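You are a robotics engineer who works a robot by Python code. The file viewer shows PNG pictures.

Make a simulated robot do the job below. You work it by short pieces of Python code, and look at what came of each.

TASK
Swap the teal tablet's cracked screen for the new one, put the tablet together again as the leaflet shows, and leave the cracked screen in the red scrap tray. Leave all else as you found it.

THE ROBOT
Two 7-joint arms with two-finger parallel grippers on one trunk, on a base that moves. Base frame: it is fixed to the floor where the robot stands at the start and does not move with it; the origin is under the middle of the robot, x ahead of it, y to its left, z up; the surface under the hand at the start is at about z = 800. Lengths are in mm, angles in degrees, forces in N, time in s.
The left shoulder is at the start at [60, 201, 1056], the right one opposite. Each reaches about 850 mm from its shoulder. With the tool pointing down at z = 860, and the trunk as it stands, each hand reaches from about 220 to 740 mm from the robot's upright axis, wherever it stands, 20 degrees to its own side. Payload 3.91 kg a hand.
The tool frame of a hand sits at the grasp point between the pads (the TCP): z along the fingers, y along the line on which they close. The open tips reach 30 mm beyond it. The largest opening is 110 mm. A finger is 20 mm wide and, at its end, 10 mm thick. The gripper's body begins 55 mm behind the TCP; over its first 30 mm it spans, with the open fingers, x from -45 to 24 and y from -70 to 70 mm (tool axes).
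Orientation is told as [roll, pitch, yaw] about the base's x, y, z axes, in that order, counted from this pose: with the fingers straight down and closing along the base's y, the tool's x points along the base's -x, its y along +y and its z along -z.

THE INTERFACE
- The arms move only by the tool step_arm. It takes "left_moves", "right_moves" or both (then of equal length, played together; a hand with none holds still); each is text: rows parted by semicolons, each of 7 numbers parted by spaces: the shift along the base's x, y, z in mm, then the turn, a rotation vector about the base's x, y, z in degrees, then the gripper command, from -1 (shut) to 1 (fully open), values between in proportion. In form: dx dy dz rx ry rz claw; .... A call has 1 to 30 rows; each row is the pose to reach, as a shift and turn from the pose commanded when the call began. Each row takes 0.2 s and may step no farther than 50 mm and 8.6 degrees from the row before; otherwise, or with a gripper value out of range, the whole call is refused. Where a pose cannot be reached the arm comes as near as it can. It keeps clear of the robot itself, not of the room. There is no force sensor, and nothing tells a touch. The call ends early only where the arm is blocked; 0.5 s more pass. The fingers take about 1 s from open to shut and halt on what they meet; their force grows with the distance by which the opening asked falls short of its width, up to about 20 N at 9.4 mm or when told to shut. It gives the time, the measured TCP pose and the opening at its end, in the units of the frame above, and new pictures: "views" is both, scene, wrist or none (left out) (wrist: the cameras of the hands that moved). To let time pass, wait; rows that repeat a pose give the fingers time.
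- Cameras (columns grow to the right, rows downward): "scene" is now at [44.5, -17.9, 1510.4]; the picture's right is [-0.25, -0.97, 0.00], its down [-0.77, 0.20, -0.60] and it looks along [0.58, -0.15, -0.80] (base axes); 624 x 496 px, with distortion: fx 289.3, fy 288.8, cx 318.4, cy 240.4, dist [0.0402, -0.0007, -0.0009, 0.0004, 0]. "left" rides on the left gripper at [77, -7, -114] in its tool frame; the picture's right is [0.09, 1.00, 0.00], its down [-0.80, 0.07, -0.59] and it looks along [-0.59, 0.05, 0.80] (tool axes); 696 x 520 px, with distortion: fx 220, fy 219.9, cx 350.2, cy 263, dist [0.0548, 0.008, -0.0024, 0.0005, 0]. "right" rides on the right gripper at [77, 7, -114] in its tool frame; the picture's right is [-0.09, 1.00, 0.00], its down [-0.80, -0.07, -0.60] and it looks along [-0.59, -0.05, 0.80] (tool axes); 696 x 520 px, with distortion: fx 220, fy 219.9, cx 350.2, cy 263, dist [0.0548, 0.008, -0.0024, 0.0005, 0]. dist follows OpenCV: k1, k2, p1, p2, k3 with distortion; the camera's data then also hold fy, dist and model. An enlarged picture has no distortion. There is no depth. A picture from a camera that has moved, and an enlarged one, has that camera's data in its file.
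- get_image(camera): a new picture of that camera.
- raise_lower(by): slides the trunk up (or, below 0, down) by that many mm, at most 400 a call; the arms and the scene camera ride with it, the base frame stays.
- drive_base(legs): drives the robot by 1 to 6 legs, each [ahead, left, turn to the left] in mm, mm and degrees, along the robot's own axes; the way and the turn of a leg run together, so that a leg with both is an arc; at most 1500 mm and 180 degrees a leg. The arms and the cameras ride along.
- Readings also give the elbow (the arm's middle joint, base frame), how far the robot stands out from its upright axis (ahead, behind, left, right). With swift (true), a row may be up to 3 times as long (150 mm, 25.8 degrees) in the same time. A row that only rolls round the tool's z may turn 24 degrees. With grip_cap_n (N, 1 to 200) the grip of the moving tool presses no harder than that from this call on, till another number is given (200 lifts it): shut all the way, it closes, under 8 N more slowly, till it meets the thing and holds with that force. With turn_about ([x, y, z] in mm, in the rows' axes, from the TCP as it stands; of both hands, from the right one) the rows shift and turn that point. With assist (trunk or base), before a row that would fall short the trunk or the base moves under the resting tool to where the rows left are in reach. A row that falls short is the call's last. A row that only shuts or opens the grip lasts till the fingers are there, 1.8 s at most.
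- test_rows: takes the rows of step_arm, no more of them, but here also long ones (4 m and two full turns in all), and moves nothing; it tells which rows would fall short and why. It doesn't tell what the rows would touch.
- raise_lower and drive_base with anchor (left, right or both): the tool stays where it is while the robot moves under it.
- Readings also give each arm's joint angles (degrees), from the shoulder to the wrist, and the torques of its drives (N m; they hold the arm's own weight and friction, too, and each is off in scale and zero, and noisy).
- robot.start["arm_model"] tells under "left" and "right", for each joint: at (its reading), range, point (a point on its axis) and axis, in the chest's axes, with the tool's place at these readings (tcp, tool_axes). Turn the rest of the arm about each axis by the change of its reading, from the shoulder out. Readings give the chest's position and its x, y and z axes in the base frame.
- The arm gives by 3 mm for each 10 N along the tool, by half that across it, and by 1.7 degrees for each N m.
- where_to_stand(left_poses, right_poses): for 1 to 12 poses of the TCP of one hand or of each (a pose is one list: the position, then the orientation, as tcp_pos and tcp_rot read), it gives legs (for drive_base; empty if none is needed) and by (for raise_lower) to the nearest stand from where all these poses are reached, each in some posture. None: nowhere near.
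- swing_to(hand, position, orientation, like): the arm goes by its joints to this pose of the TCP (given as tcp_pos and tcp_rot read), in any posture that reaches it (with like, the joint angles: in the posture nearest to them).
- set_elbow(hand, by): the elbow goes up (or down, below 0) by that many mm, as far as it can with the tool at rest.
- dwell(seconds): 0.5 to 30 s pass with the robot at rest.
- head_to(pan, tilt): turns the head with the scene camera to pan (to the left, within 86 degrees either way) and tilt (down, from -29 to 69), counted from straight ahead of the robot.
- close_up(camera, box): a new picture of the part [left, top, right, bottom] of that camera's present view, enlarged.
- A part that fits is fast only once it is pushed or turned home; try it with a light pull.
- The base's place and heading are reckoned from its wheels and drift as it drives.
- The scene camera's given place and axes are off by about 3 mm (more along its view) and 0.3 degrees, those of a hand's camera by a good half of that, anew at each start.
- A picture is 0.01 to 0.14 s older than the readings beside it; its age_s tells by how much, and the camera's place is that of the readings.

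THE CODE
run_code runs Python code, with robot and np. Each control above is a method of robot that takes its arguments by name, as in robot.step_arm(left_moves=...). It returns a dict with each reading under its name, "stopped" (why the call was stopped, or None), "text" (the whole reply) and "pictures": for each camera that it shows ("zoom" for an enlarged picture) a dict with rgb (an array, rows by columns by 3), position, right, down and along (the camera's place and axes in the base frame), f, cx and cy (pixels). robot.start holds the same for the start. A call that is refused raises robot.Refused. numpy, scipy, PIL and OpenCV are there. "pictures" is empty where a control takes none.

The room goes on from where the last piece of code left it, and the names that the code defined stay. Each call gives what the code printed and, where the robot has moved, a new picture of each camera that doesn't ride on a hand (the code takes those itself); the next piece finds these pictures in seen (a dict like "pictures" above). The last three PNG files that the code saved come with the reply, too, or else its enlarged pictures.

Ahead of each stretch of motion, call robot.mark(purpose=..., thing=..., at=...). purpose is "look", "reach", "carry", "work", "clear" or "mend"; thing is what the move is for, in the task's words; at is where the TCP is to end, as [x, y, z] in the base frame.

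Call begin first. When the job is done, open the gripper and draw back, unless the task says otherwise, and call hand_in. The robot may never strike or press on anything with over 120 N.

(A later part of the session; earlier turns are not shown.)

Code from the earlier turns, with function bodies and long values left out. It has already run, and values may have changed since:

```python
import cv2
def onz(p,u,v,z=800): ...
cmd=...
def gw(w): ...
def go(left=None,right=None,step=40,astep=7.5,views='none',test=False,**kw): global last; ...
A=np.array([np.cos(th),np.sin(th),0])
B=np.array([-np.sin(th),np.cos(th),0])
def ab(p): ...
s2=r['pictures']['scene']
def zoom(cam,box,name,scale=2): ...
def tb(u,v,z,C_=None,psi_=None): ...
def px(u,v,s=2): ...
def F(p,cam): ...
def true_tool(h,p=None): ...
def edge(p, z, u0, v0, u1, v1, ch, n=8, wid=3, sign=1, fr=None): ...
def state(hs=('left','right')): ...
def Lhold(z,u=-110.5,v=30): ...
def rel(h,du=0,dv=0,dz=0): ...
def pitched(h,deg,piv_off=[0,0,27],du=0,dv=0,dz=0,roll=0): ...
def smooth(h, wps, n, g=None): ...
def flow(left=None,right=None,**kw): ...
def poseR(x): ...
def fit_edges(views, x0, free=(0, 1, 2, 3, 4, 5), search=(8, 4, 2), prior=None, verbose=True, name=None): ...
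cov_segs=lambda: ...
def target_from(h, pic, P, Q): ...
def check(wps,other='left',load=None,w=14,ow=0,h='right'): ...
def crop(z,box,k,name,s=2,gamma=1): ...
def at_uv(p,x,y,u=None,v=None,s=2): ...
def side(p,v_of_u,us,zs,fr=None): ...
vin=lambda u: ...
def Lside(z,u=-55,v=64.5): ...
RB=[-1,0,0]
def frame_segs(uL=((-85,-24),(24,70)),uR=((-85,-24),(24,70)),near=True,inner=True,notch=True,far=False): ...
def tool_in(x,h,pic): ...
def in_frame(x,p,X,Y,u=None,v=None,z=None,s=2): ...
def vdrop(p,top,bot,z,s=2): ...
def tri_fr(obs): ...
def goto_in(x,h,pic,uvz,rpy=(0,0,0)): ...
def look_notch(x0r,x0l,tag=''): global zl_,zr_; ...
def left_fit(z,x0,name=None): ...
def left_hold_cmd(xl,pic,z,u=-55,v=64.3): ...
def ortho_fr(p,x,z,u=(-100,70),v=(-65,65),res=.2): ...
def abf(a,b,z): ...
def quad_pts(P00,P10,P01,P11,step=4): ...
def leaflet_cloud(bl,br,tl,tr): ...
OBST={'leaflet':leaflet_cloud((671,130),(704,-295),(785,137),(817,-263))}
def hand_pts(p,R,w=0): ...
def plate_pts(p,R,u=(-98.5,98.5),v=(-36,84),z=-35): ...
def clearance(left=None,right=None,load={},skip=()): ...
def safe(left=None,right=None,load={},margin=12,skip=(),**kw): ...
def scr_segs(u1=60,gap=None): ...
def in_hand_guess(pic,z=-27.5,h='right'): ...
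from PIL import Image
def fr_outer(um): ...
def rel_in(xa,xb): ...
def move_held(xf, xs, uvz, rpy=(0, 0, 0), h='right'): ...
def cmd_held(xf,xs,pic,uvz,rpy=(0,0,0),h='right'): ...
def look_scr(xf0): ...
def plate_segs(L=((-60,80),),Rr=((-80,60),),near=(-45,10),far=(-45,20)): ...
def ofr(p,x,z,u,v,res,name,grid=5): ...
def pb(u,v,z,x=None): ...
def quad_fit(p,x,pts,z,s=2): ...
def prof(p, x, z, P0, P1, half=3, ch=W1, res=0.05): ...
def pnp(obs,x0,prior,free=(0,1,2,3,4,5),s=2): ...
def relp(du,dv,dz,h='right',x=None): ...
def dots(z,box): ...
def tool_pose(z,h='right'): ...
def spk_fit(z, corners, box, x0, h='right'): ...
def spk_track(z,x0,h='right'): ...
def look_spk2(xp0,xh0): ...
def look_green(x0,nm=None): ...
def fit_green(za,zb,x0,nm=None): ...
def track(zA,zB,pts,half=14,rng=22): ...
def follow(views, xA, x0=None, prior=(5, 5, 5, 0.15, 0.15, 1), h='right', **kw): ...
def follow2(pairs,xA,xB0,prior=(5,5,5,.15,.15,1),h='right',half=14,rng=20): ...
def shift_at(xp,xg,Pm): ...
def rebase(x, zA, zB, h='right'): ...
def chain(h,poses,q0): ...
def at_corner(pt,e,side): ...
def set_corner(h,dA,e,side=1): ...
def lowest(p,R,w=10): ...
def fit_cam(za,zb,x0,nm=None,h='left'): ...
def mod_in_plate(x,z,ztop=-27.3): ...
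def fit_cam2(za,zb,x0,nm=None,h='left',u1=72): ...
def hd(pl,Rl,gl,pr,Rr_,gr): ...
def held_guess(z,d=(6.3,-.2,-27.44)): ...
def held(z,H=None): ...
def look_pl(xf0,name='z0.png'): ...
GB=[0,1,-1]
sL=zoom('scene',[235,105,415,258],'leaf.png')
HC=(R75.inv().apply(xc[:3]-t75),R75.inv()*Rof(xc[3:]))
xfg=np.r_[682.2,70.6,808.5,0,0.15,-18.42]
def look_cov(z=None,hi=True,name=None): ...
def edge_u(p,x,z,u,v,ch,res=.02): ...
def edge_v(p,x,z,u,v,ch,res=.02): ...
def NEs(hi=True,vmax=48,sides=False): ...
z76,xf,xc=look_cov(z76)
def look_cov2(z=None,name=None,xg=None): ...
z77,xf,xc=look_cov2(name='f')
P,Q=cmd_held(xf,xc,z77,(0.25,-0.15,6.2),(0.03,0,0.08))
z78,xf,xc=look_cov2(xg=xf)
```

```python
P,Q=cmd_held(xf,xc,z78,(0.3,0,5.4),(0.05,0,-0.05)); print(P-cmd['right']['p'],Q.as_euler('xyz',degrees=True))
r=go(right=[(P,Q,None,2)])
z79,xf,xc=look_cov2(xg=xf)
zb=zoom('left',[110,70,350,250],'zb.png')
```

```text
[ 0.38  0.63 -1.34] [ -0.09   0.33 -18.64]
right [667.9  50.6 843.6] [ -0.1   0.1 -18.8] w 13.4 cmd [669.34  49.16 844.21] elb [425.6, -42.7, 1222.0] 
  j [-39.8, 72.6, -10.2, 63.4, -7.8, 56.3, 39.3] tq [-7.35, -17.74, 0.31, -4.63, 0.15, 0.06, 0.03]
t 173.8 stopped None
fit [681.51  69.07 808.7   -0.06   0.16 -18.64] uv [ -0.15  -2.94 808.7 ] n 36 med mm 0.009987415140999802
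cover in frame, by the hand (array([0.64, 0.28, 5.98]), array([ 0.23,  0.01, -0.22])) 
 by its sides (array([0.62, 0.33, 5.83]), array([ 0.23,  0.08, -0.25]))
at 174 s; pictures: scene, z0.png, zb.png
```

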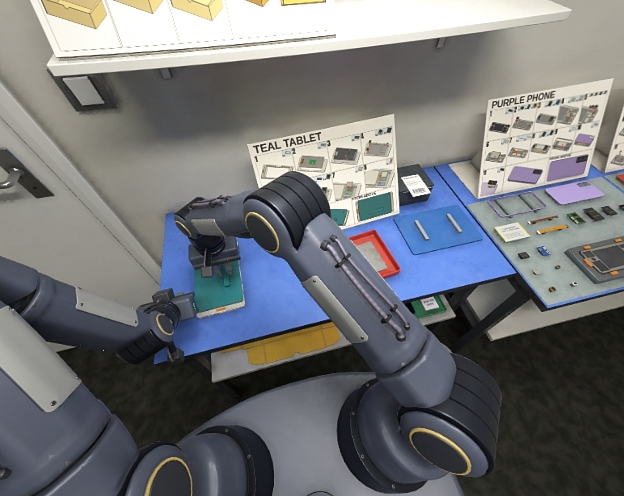

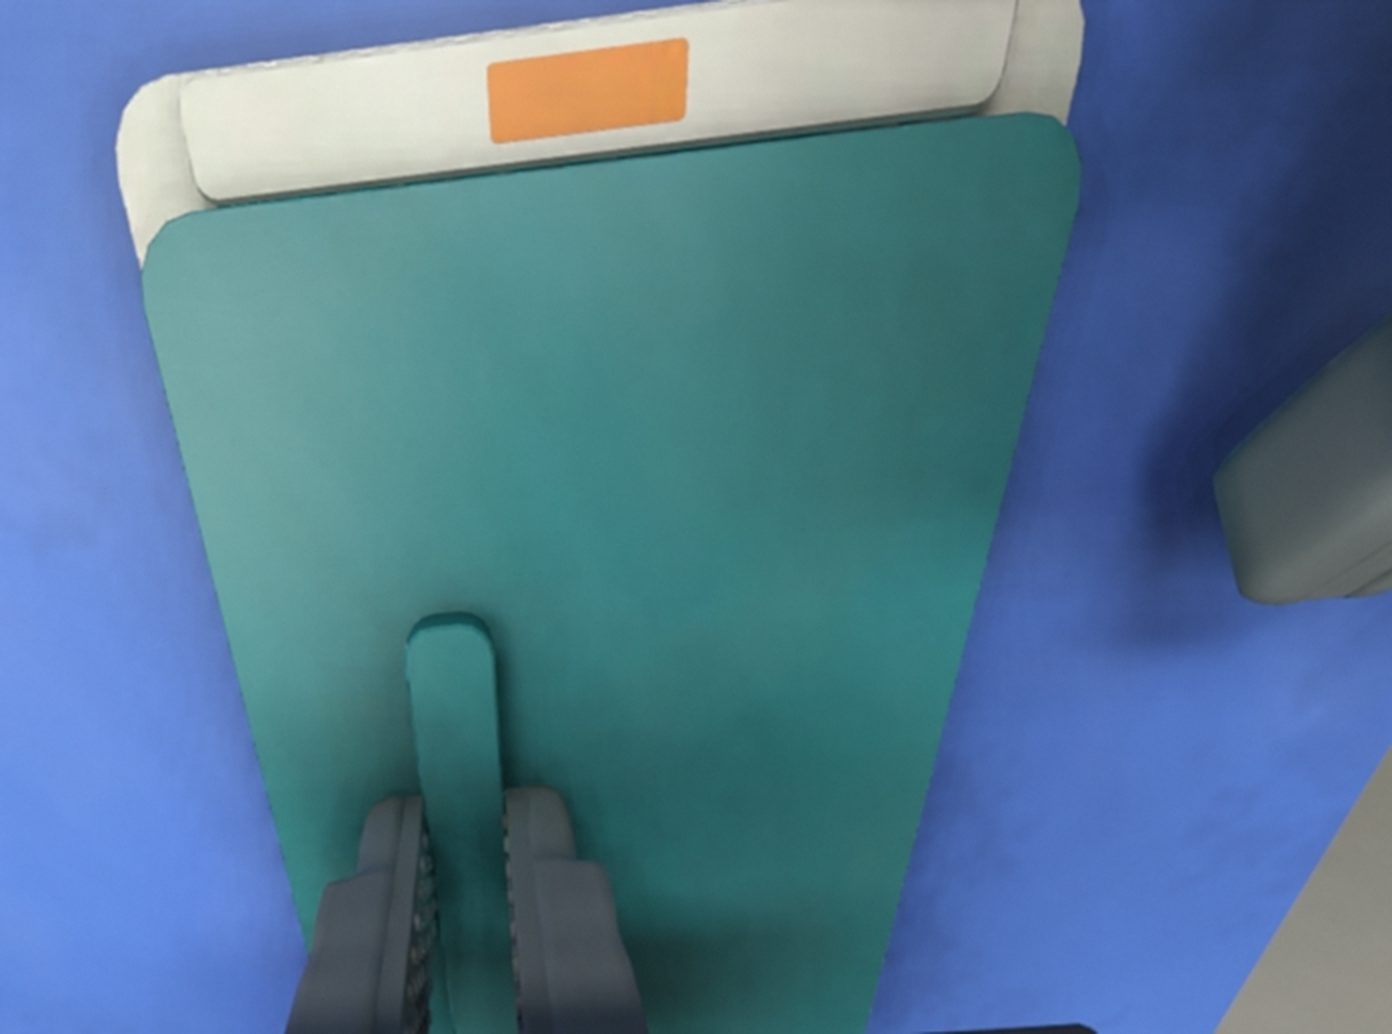

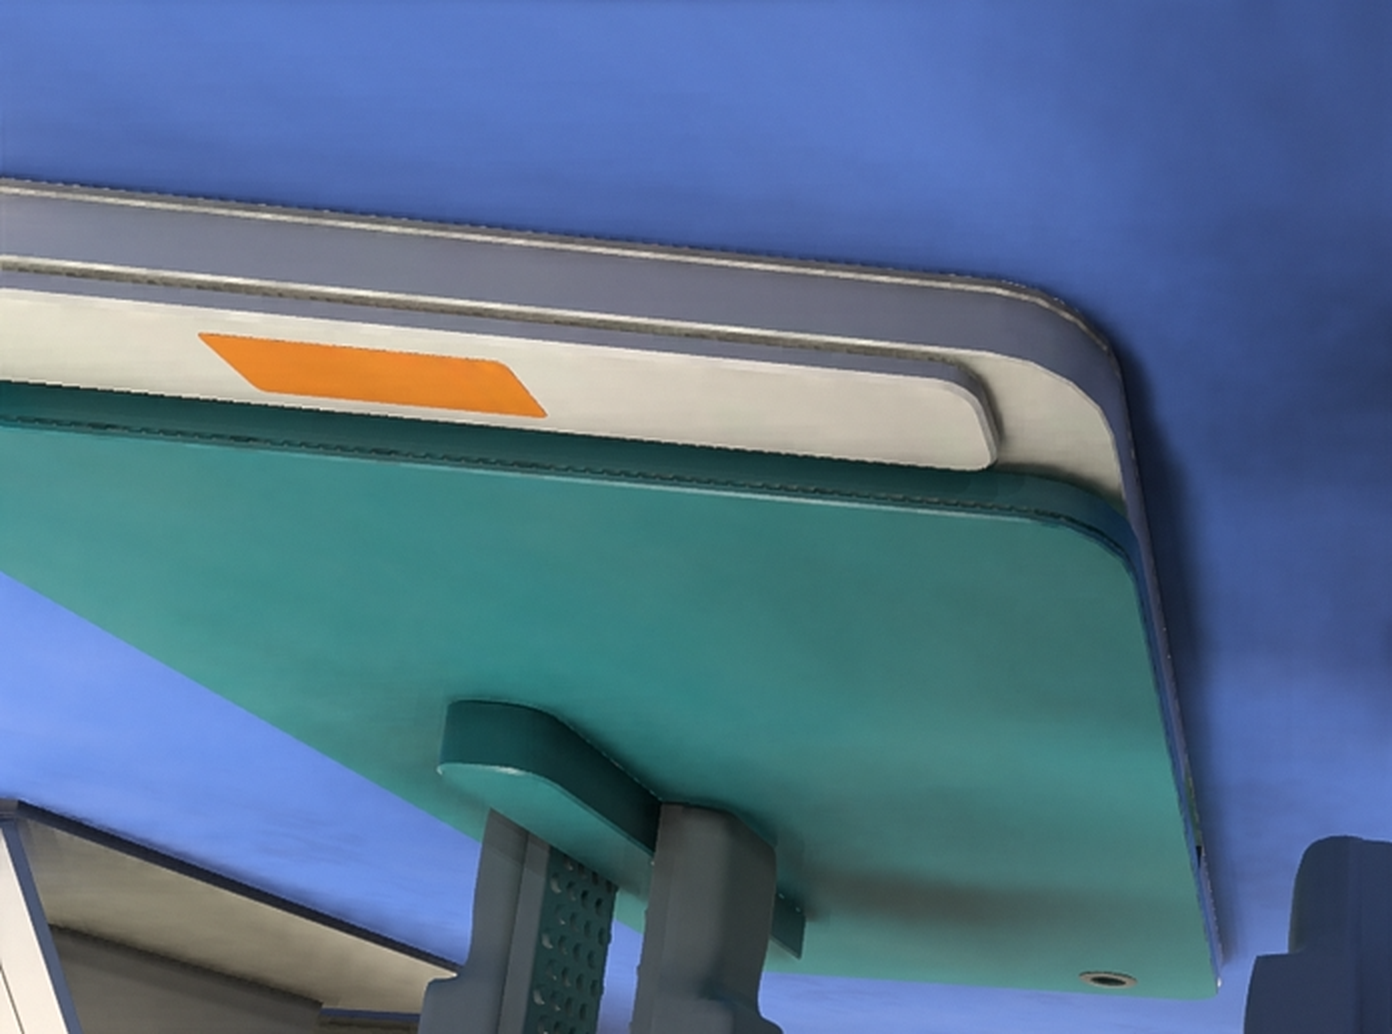

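```python
P,Q=cmd_held(xf,xc,z79,(0.35,0.05,3.9),(0.1,0,-0.05)); print(P-cmd['right']['p'],Q.as_euler('xyz',degrees=True))
r=go(right=[(P,Q,None,2)])
z80,xf,xc=look_cov2(xg=xf)
zb=zoom('left',[110,70,350,250],'zb.png')
```

```text
[-0.28 -0.1  -2.02] [ -0.22   0.32 -18.47]
right [667.9  49.7 842.4] [ -0.2   0.  -18.7] w 13.4 cmd [669.07  49.06 842.19] elb [419.7, -37.7, 1223.3] 
  j [-39.9, 72.8, -10.2, 63.5, -7.9, 56.3, 39.1] tq [-7.28, -16.6, 0.85, -3.88, 0.0, 0.17, -0.16]
t 174.5 stopped None
fit [681.69  68.57 809.56  -0.07   0.17 -18.6 ] uv [  0.17  -3.36 809.56] n 36 med mm 0.01060604969755569
cover in frame, by the hand (array([0.39, 0.36, 4.87]), array([0.01, 0.05, 0.05])) 
 by its sides (array([0.33, 0.52, 4.99]), array([ 0.02,  0.05, -0.16]))
at 175 s; pictures: scene, z0.png, zb.png
```

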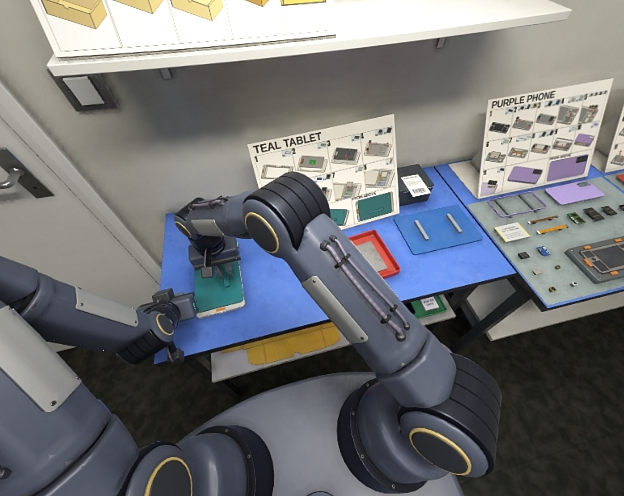

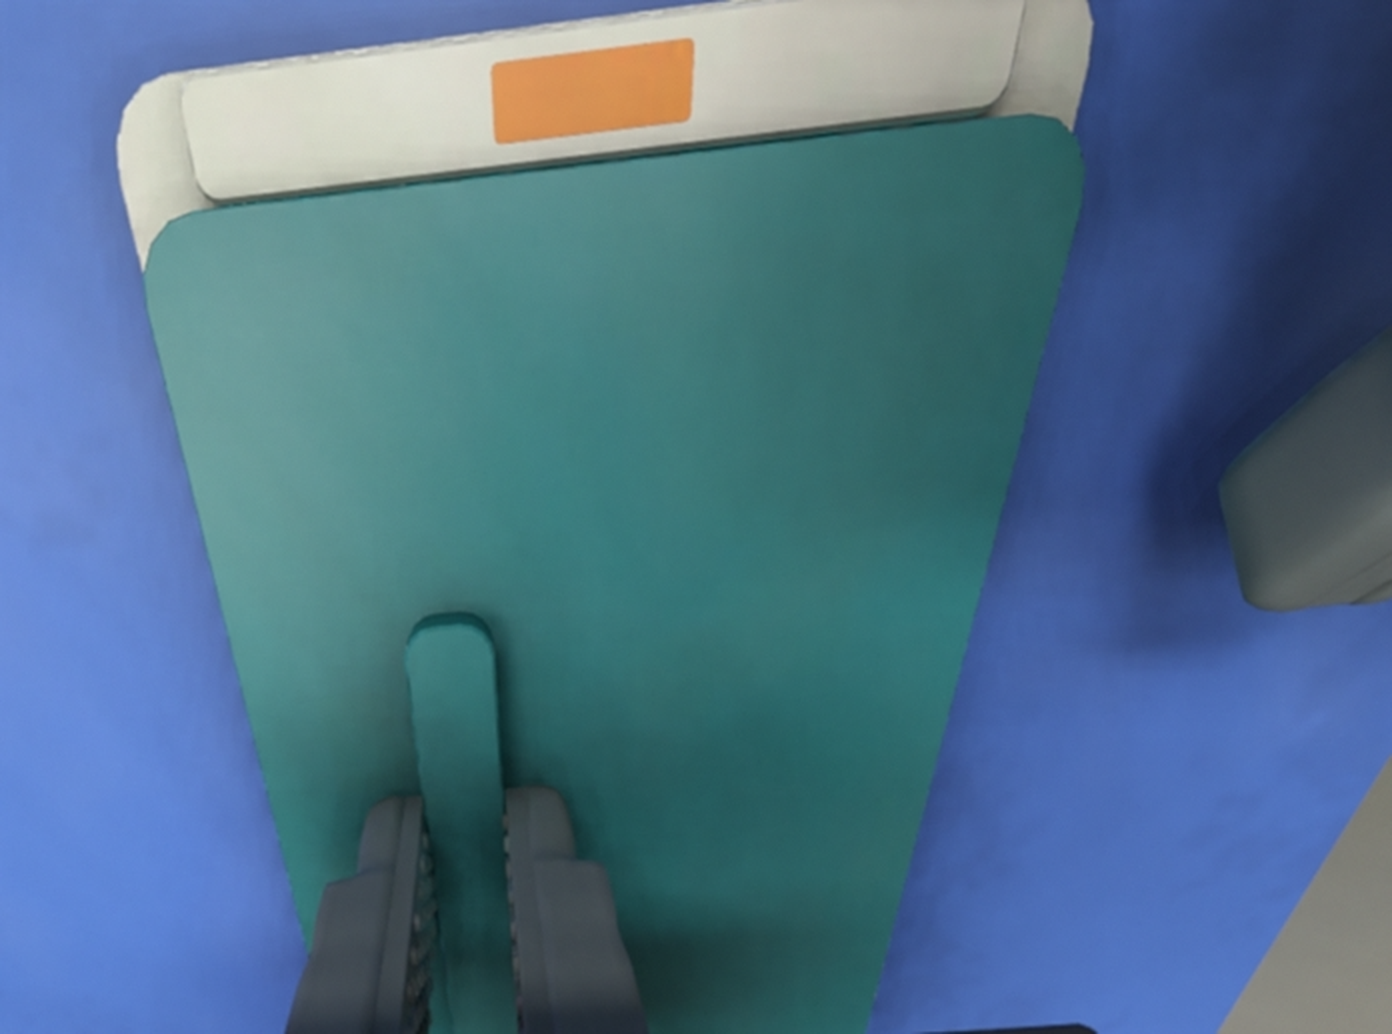

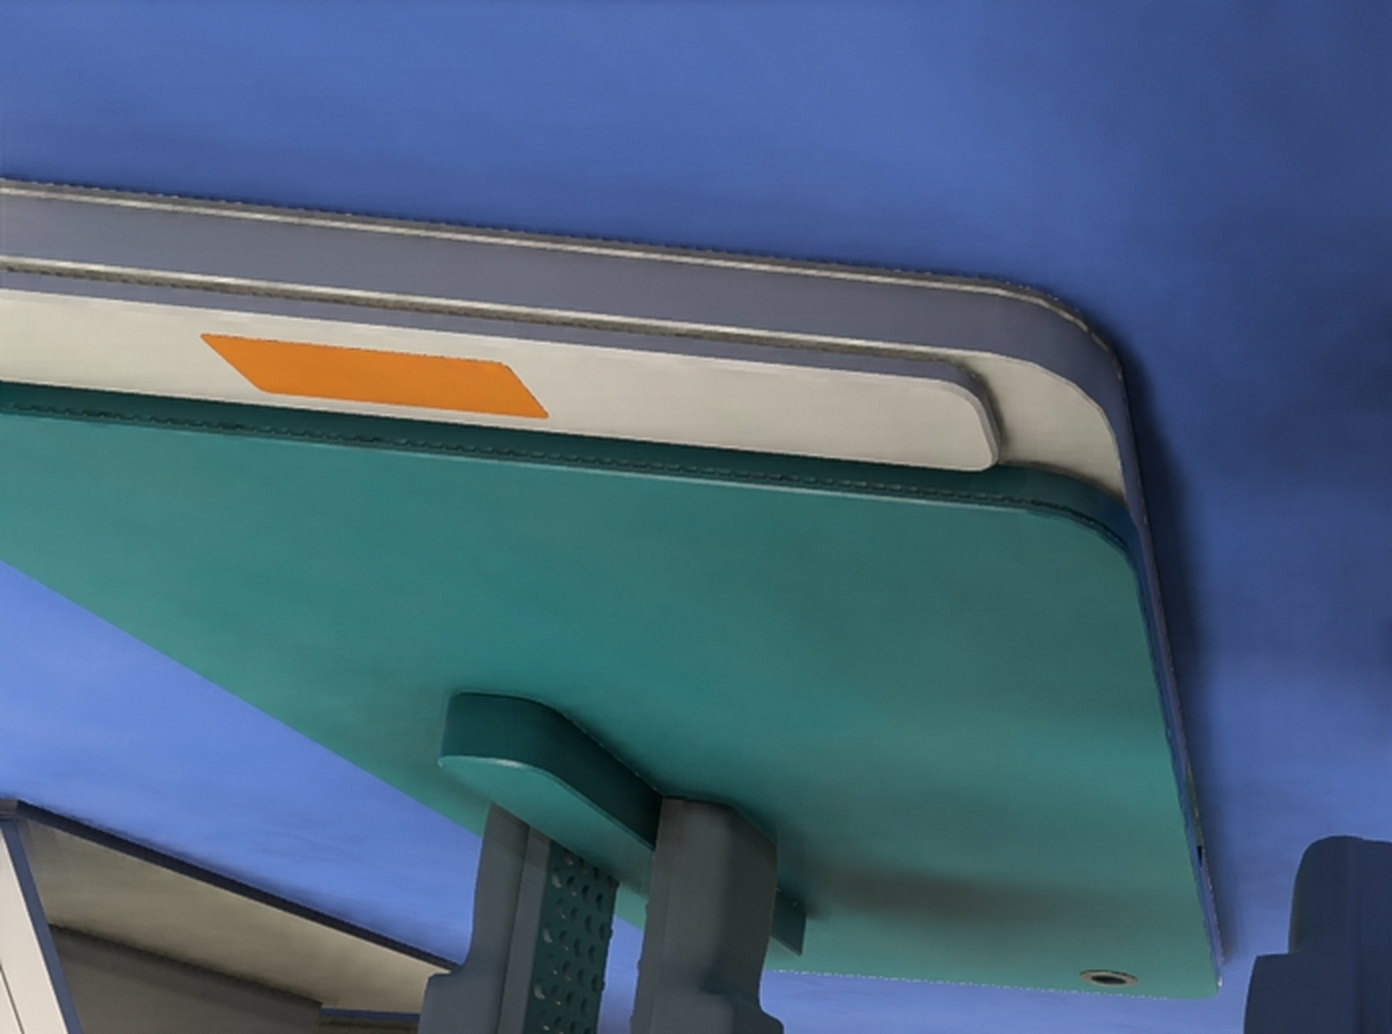

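```python
robot.mark(purpose='work',thing='back cover',at=rel('right',0,-.3,-5).tolist())
seat_cmd=cmd['right']['p'].copy()
r=go(right=[(rel('right',0,-.5,-1.5),None,None,1),(rel('right',0,-.5,-5),None,None,2)])
z81,xf,xc=look_cov2(xg=xf)
zb=zoom('left',[110,70,350,250],'zb.png')
```

```text
right [667.7  49.5 842. ] [ -0.2   0.1 -18.5] w 13.4 cmd [668.91  48.58 837.19] elb [425.1, -44.0, 1223.1] 
  j [-39.8, 72.9, -10.2, 63.4, -7.9, 56.2, 39.1] tq [-4.37, -10.9, 0.32, -2.12, 0.02, -0.13, -0.12]
t 175.3 stopped None
fit [681.81  68.85 809.77  -0.09   0.17 -18.57] uv [  0.2   -3.05 809.77] n 36 med mm 0.011379241131530831
cover in frame, by the hand (array([ 0.21, -0.21,  4.21]), array([0.08, 0.03, 0.04])) 
 by its sides (array([ 0.14, -0.01,  4.38]), array([ 0.08, -0.01, -0.18]))
at 175 s; pictures: scene, z0.png, zb.png
```

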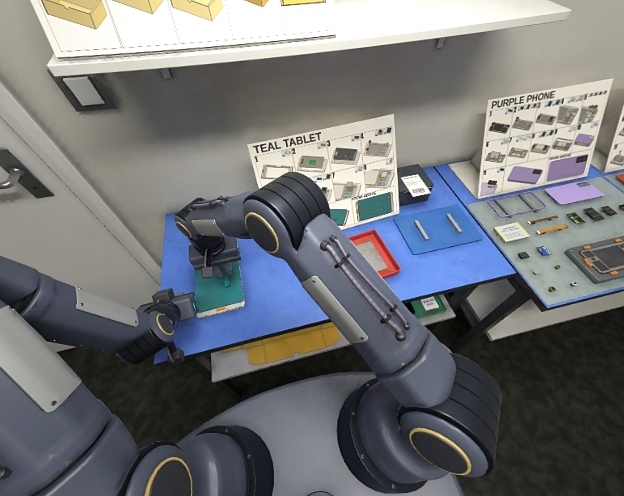

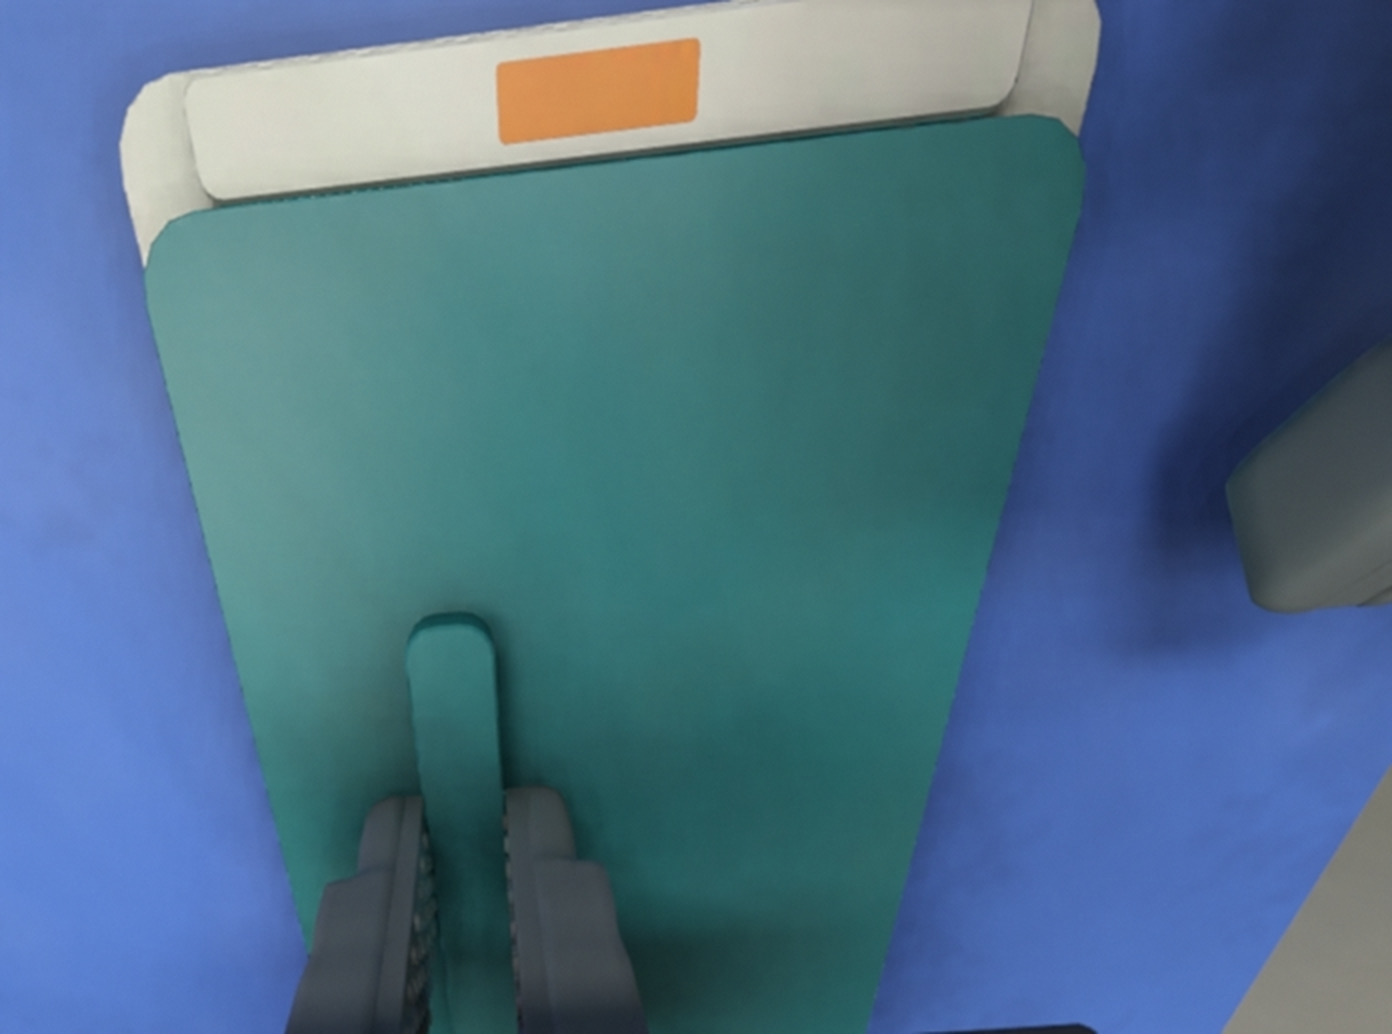

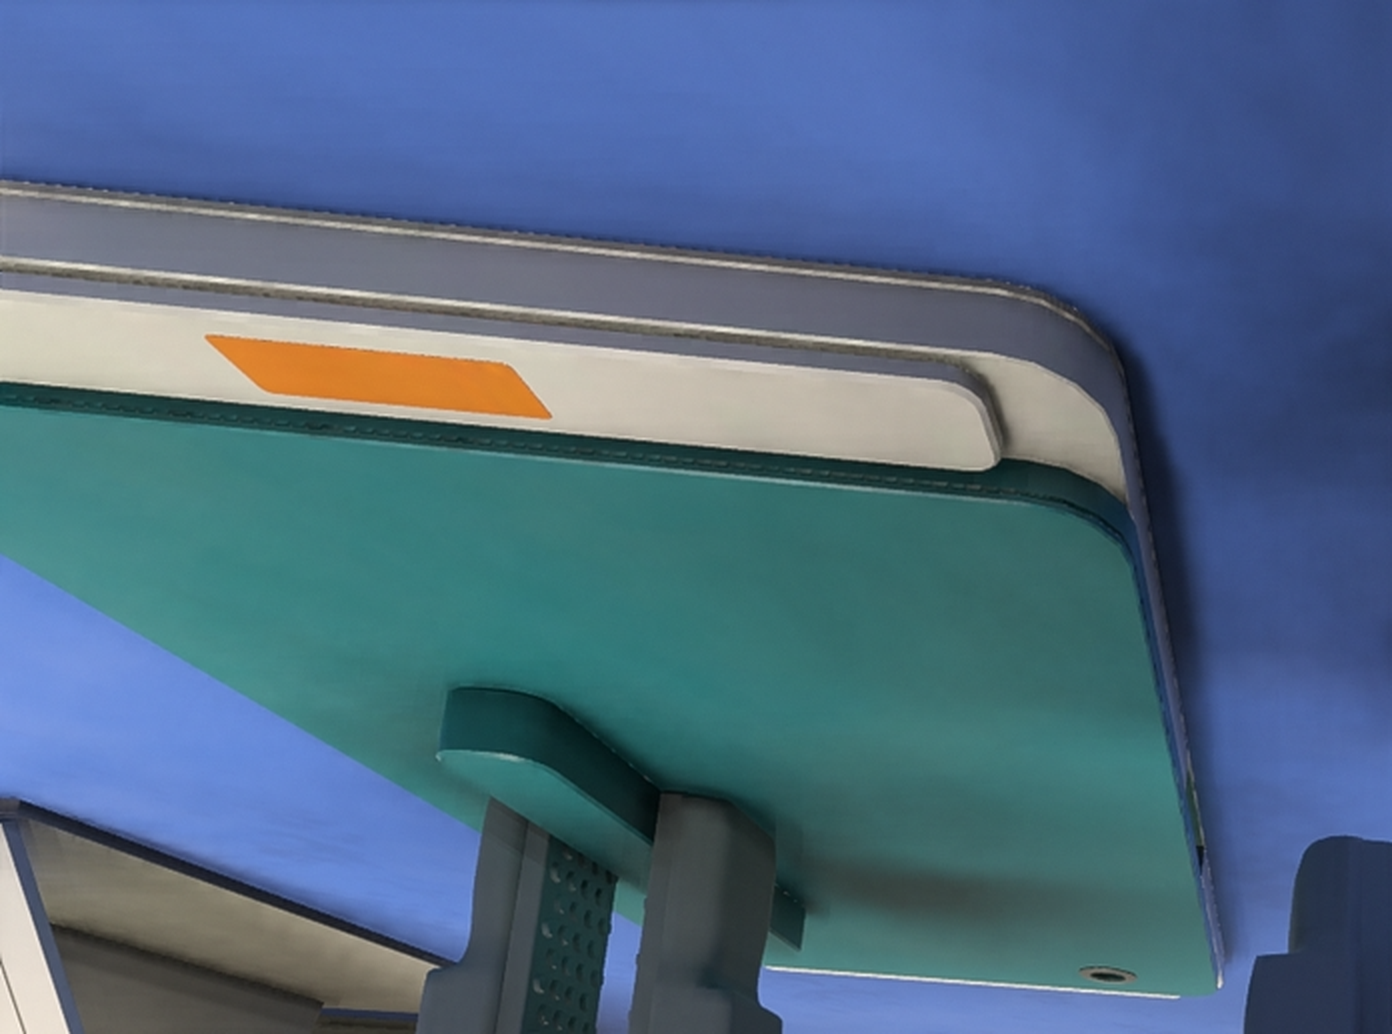

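```python
zb0=zb
P=cmd['right']['p'].copy(); P[2]=845.8
robot.mark(purpose='work',thing='back cover',at=P.tolist())
r=go(right=[(P,None,None,3)])
z82,xf,xc=look_cov2(xg=xf)
zb=zoom('left',[110,70,350,250],'zb.png')
```

```text
right [666.6  47.8 842.2] [ -0.6   0.2 -18.5] w 13.4 cmd [668.91  48.58 845.8 ] elb [423.8, -41.7, 1223.4] 
  j [-39.9, 72.6, -10.3, 63.6, -8.0, 56.5, 39.1] tq [-7.87, -18.66, 0.57, -5.85, 0.06, 0.18, -0.07]
t 176.4 stopped None
fit [680.64  68.87 810.63  -0.33   0.17 -18.52] uv [ -0.92  -3.4  810.63] n 36 med mm 0.017385534241657542
cover in frame, by the hand (array([ 0.22, -0.12,  4.14]), array([-0.04,  0.09,  0.07])) 
 by its sides (array([0.15, 0.09, 4.28]), array([-0.04,  0.07, -0.13]))
at 176 s; pictures: scene, z0.png, zb.png
```

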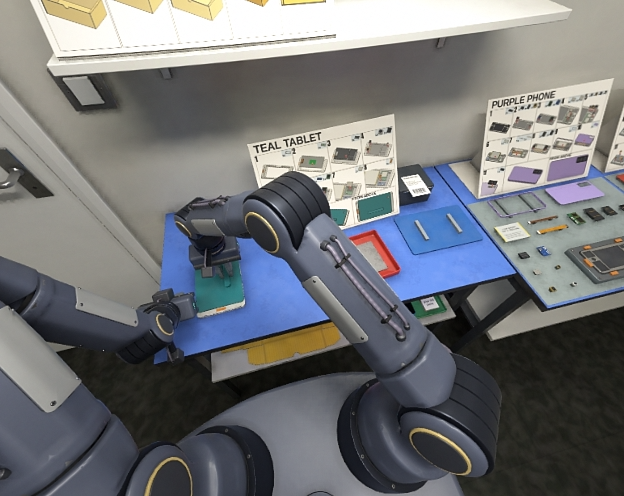

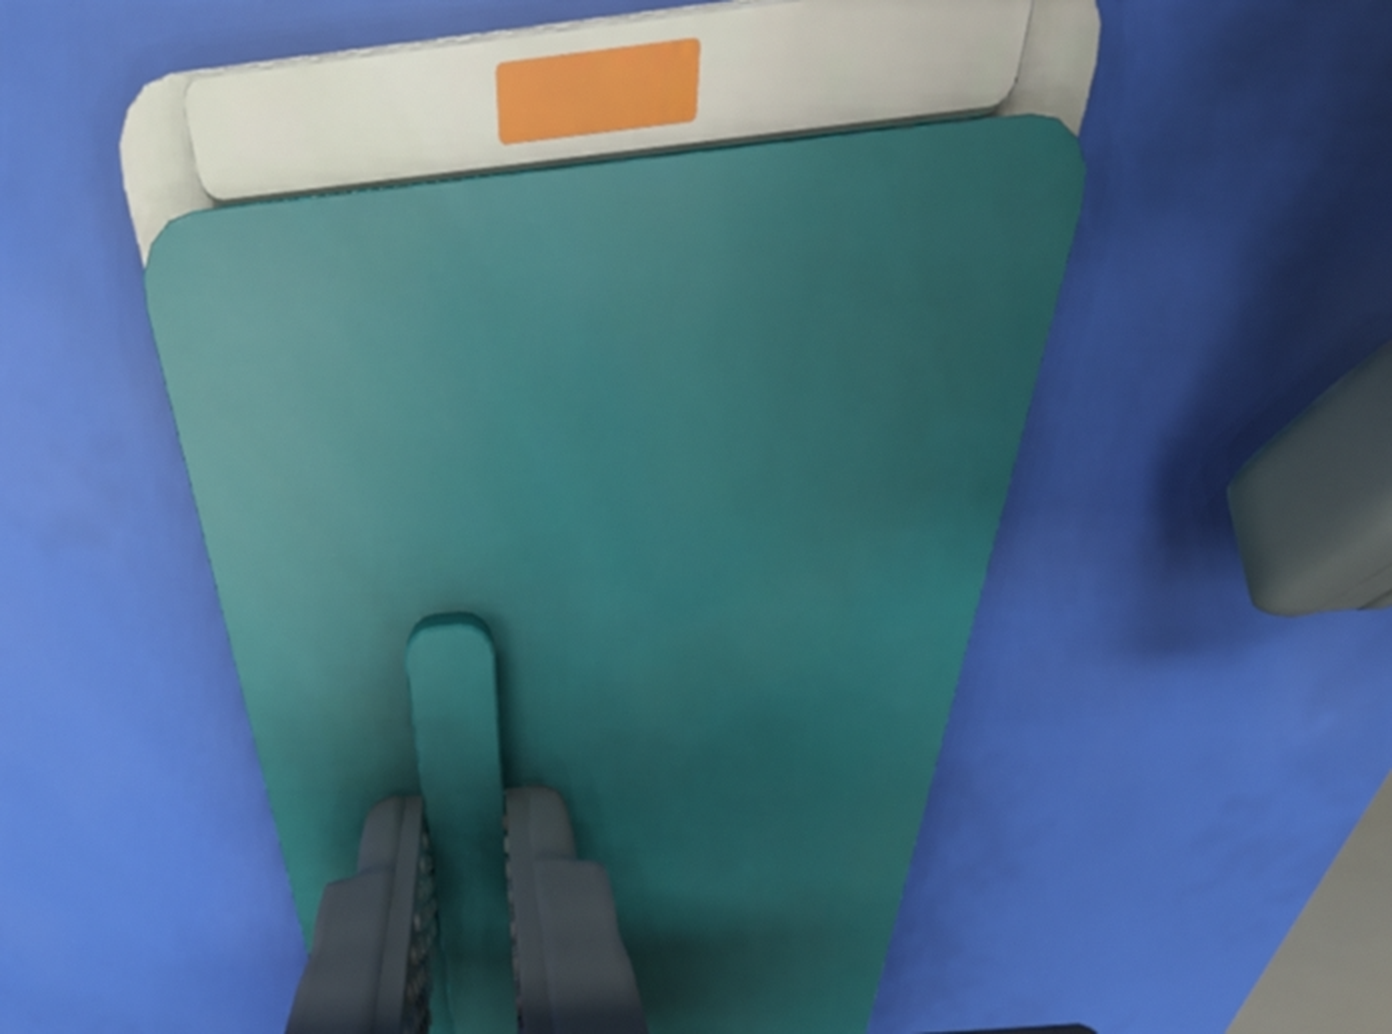

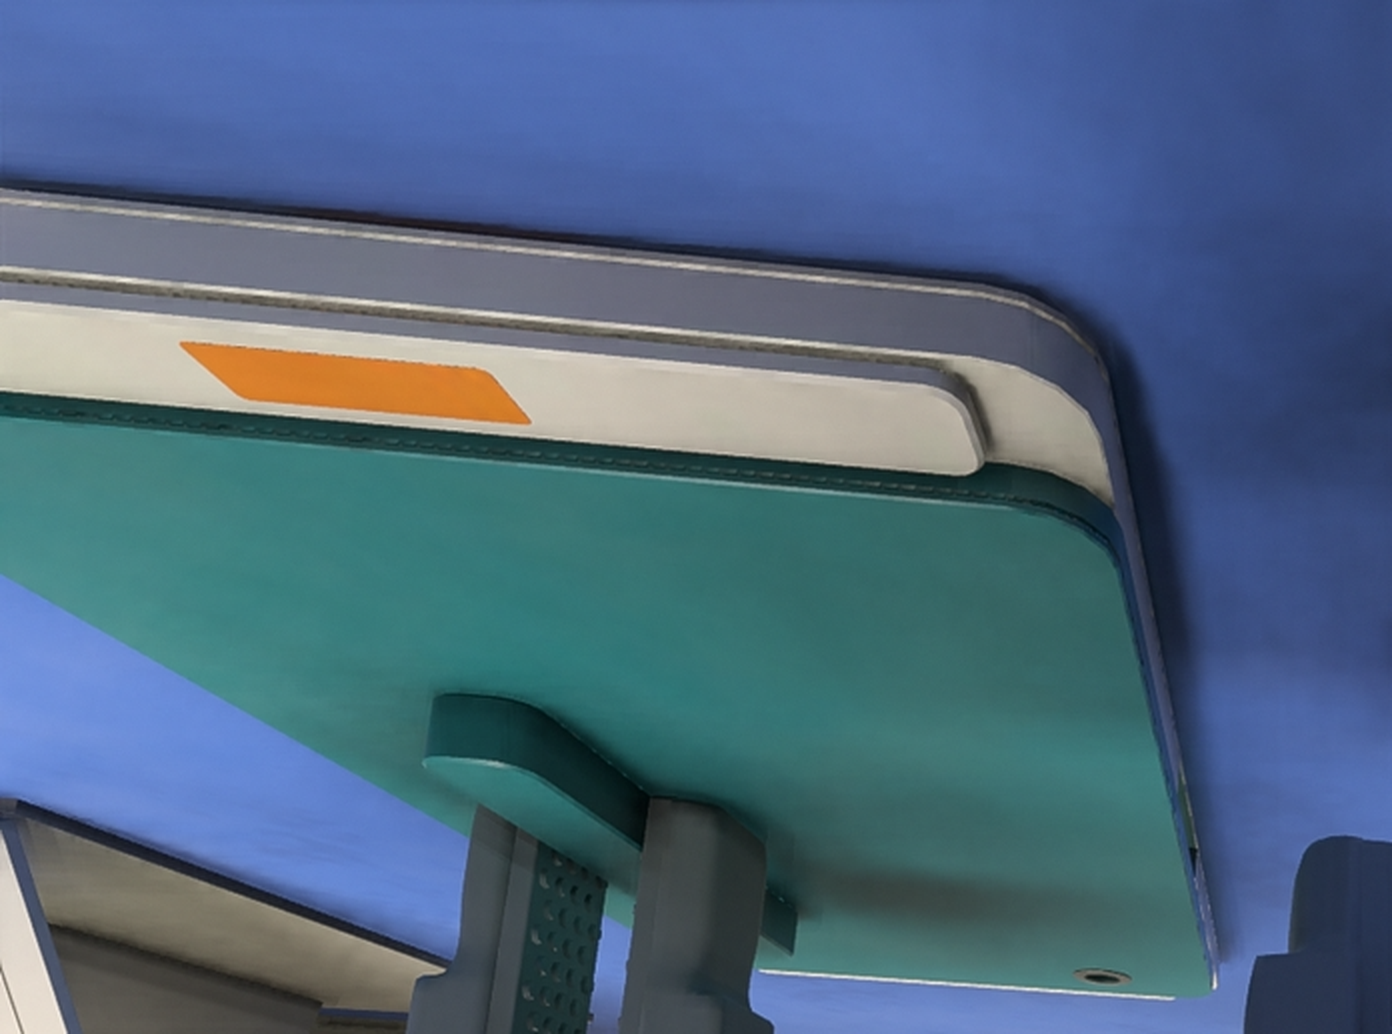

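```python
P=cmd['right']['p'].copy(); P[2]=841.8
robot.mark(purpose='clear',thing='back cover',at=rel('right',-10,0,45).tolist())
r=go(right=[(P,None,None,2),(None,None,gw(34),1),(P+[0,0,14],None,None,1),(P+tb(-8,0,0)-tb(0,0,0)+[0,0,48],None,None,1)])
z83=zoom('right',[180,0,620,330],'z0.png'); p=F(z83,'right')
xf=fit_edges([(p,NEs(False,48,True))],xf*[1,1,0,0,1,1]+[0,0,809,0,0,0],search=(5,2,1),prior=[5,5,2,.1,.1,2])
xc=fit_edges([(p,[((-85,60.1,0),(20,60.1,0),GB,0),((20,-60.1,0),(-85,-60.1,0),GB,0)])],xf+[0,0,4.3,0,0,0],search=(2,1),prior=[.1,5,5,.1,.3,2]); print(rel_in(xf,xc))
pL=F(sL,'scene')
for k,(X,Y,z) in dict(BL=(292,935,800),BR=(1108,703,800),TL=(116,256,1090),TR=(1067,58,1090),backL=(203,651,800),boxFB=(1110,653,800),mat=(1072,738,803),bar=(1205,752,813)).items(): print(k,ab(onz(pL,(X+.5)/2-.5,(Y+.5)/2-.5,z)))
print({k:(ab(v.min(0)),) for k,v in OBST.items()}); Bx=OBST['printer']; a_=np.c_[Bx@A,Bx@B,Bx[:,2]]; print(a_.min(0),a_.max(0))
zs=zoom('scene',[380,150,470,240],'zs.png')
```

```text
right [660.1  50.9 887.5] [ -0.6   0.1 -18.5] w 34.1 cmd [661.31  51.09 889.8 ] elb [405.9, -44.6, 1250.1] 
  j [-41.7, 67.4, -10.3, 65.2, -7.9, 60.4, 39.6] tq [-6.23, -16.81, 0.32, -5.06, 0.07, 0.37, -0.07]
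t 178.3 stopped None
fit [682.98  67.15 809.76  -0.     0.18 -18.4 ] uv [  1.85  -4.31 809.76] n 32 med mm 0.03670158631197633
fit [682.98  65.53 814.46  -0.     0.18 -18.38] uv [  2.35  -5.85 814.46] n 1 med mm 0.0013891587513566843
(array([ 0.5 , -1.53,  4.69]), array([-0.  ,  0.  ,  0.02]))
BL [674.51 124.9  800.  ]
BR [ 706.91 -299.03  800.  ]
TL [ 784.73  135.23 1090.  ]
TR [ 816.95 -261.97 1090.  ]
backL [865.21 137.59 800.  ]
boxFB [ 738.71 -314.92  800.  ]
mat [ 687.78 -269.98  803.  ]
bar [ 654.63 -323.    813.  ]
{'leaflet': (array([ 706.44, -301.93,  800.  ]),), 'tray': (array([ 511.72, -230.19,  800.  ]),), 'printer': (array([ 722.35, -463.47,  800.  ]),), 'shelf': (array([ 690.93, -673.63, 1295.  ]),)}
[ 700. -415.  800.] [ 860. -295.  885.]
at 178 s; pictures: scene, z0.png, zs.png
```

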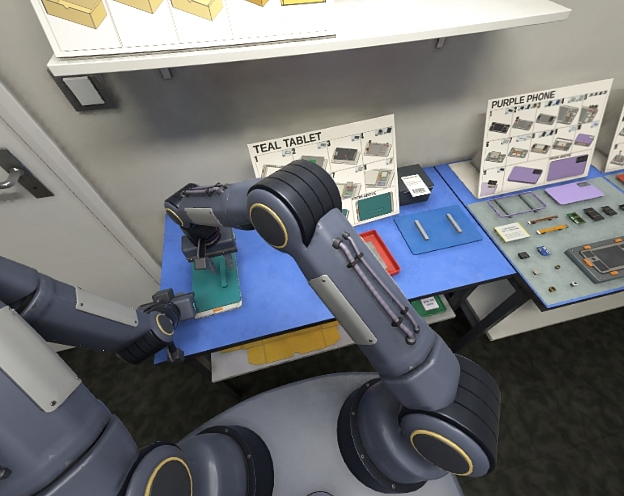

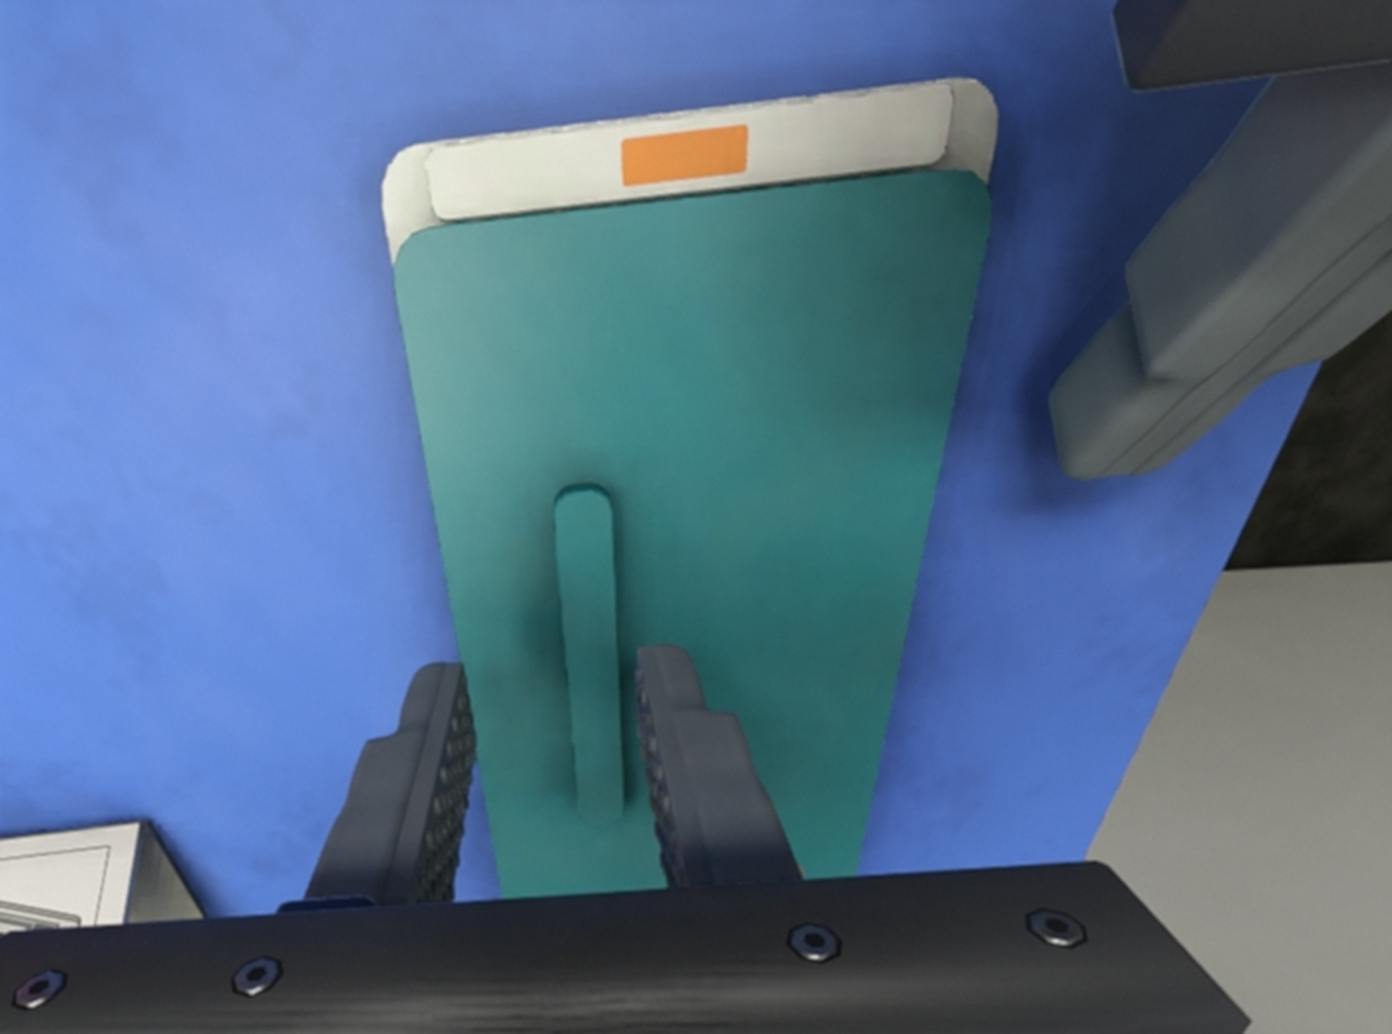

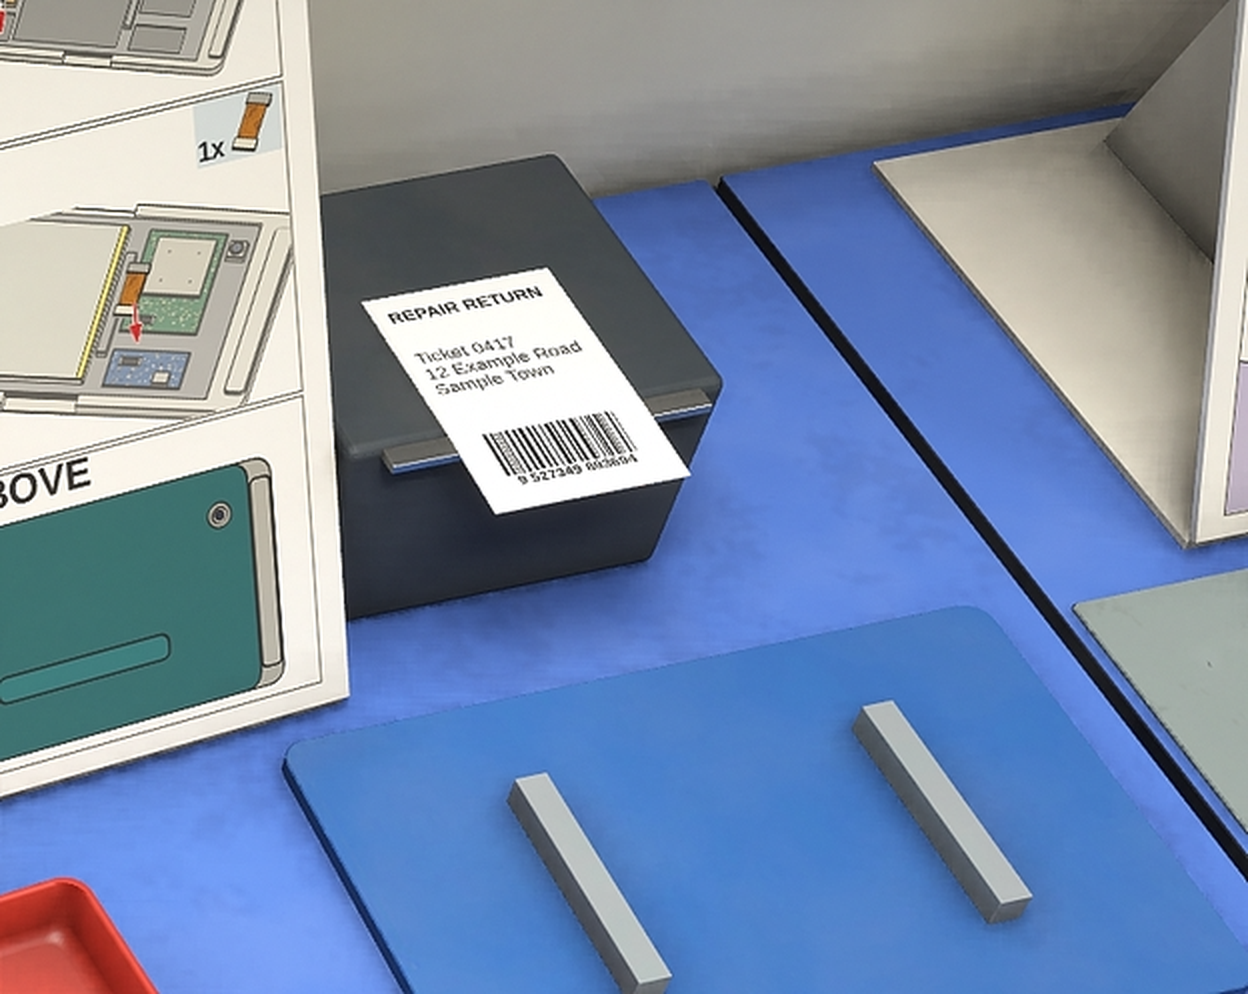

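```python
pz=F(zs,'scene')
def AB(p,X,Y,z): return ab(onz(p,*px(X,Y),z))
print('BR',AB(pz,348,698,800),'box FR bottom',AB(pz,650,561,800),'FL',AB(pz,350,617,800))
for z in (865,870,875,880): print(z,'box top FR',AB(pz,722,385,z),'FL',AB(pz,352,455,z),'label',AB(pz,496,514,z+3),AB(pz,690,476,z+3))
for z in (1055,1062): print(AB(pL,116,256,z),AB(pL,1067,58,z))
s_now=robot.get_image(camera='scene')['pictures']['scene']
a=cv2.resize(s2['rgb'][100:270,230:450],None,fx=4,fy=4,interpolation=cv2.INTER_CUBIC); b=cv2.resize(seen['scene']['rgb'][100:270,230:450],None,fx=4,fy=4,interpolation=cv2.INTER_CUBIC)
Image.fromarray(np.vstack([a,b])).save('cmp.png'); print(s2['position'],s2['along'],s_now['position'],s_now['along'])
```

```text
BR [ 708.13 -298.9   800.  ] box FR bottom [ 735.98 -413.62  800.  ] FL [ 738.64 -313.74  800.  ]
865 box top FR [ 742.72 -419.29  865.  ] FL [ 744.35 -301.23  865.  ] label [ 708.66 -328.33  868.  ] [ 707.99 -388.97  868.  ]
870 box top FR [ 738.15 -415.03  870.  ] FL [ 739.77 -297.88  870.  ] label [ 704.34 -324.76  873.  ] [ 703.67 -384.92  873.  ]
875 box top FR [ 733.59 -410.77  875.  ] FL [ 735.2  -294.53  875.  ] label [ 700.02 -321.18  878.  ] [ 699.36 -380.88  878.  ]
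880 box top FR [ 729.03 -406.51  880.  ] FL [ 730.62 -291.18  880.  ] label [ 695.7  -317.61  883.  ] [ 695.04 -376.83  883.  ]
[ 837.27  135.73 1055.  ] [ 872.18 -294.48 1055.  ]
[ 826.76  135.63 1062.  ] [ 861.13 -287.98 1062.  ]
[ 184.    70.9 1510.3] [ 0.49 -0.34 -0.8 ] [ 185.    72.7 1511.3] [ 0.49 -0.34 -0.8 ]
at 178 s; pictures: cmp.png
```

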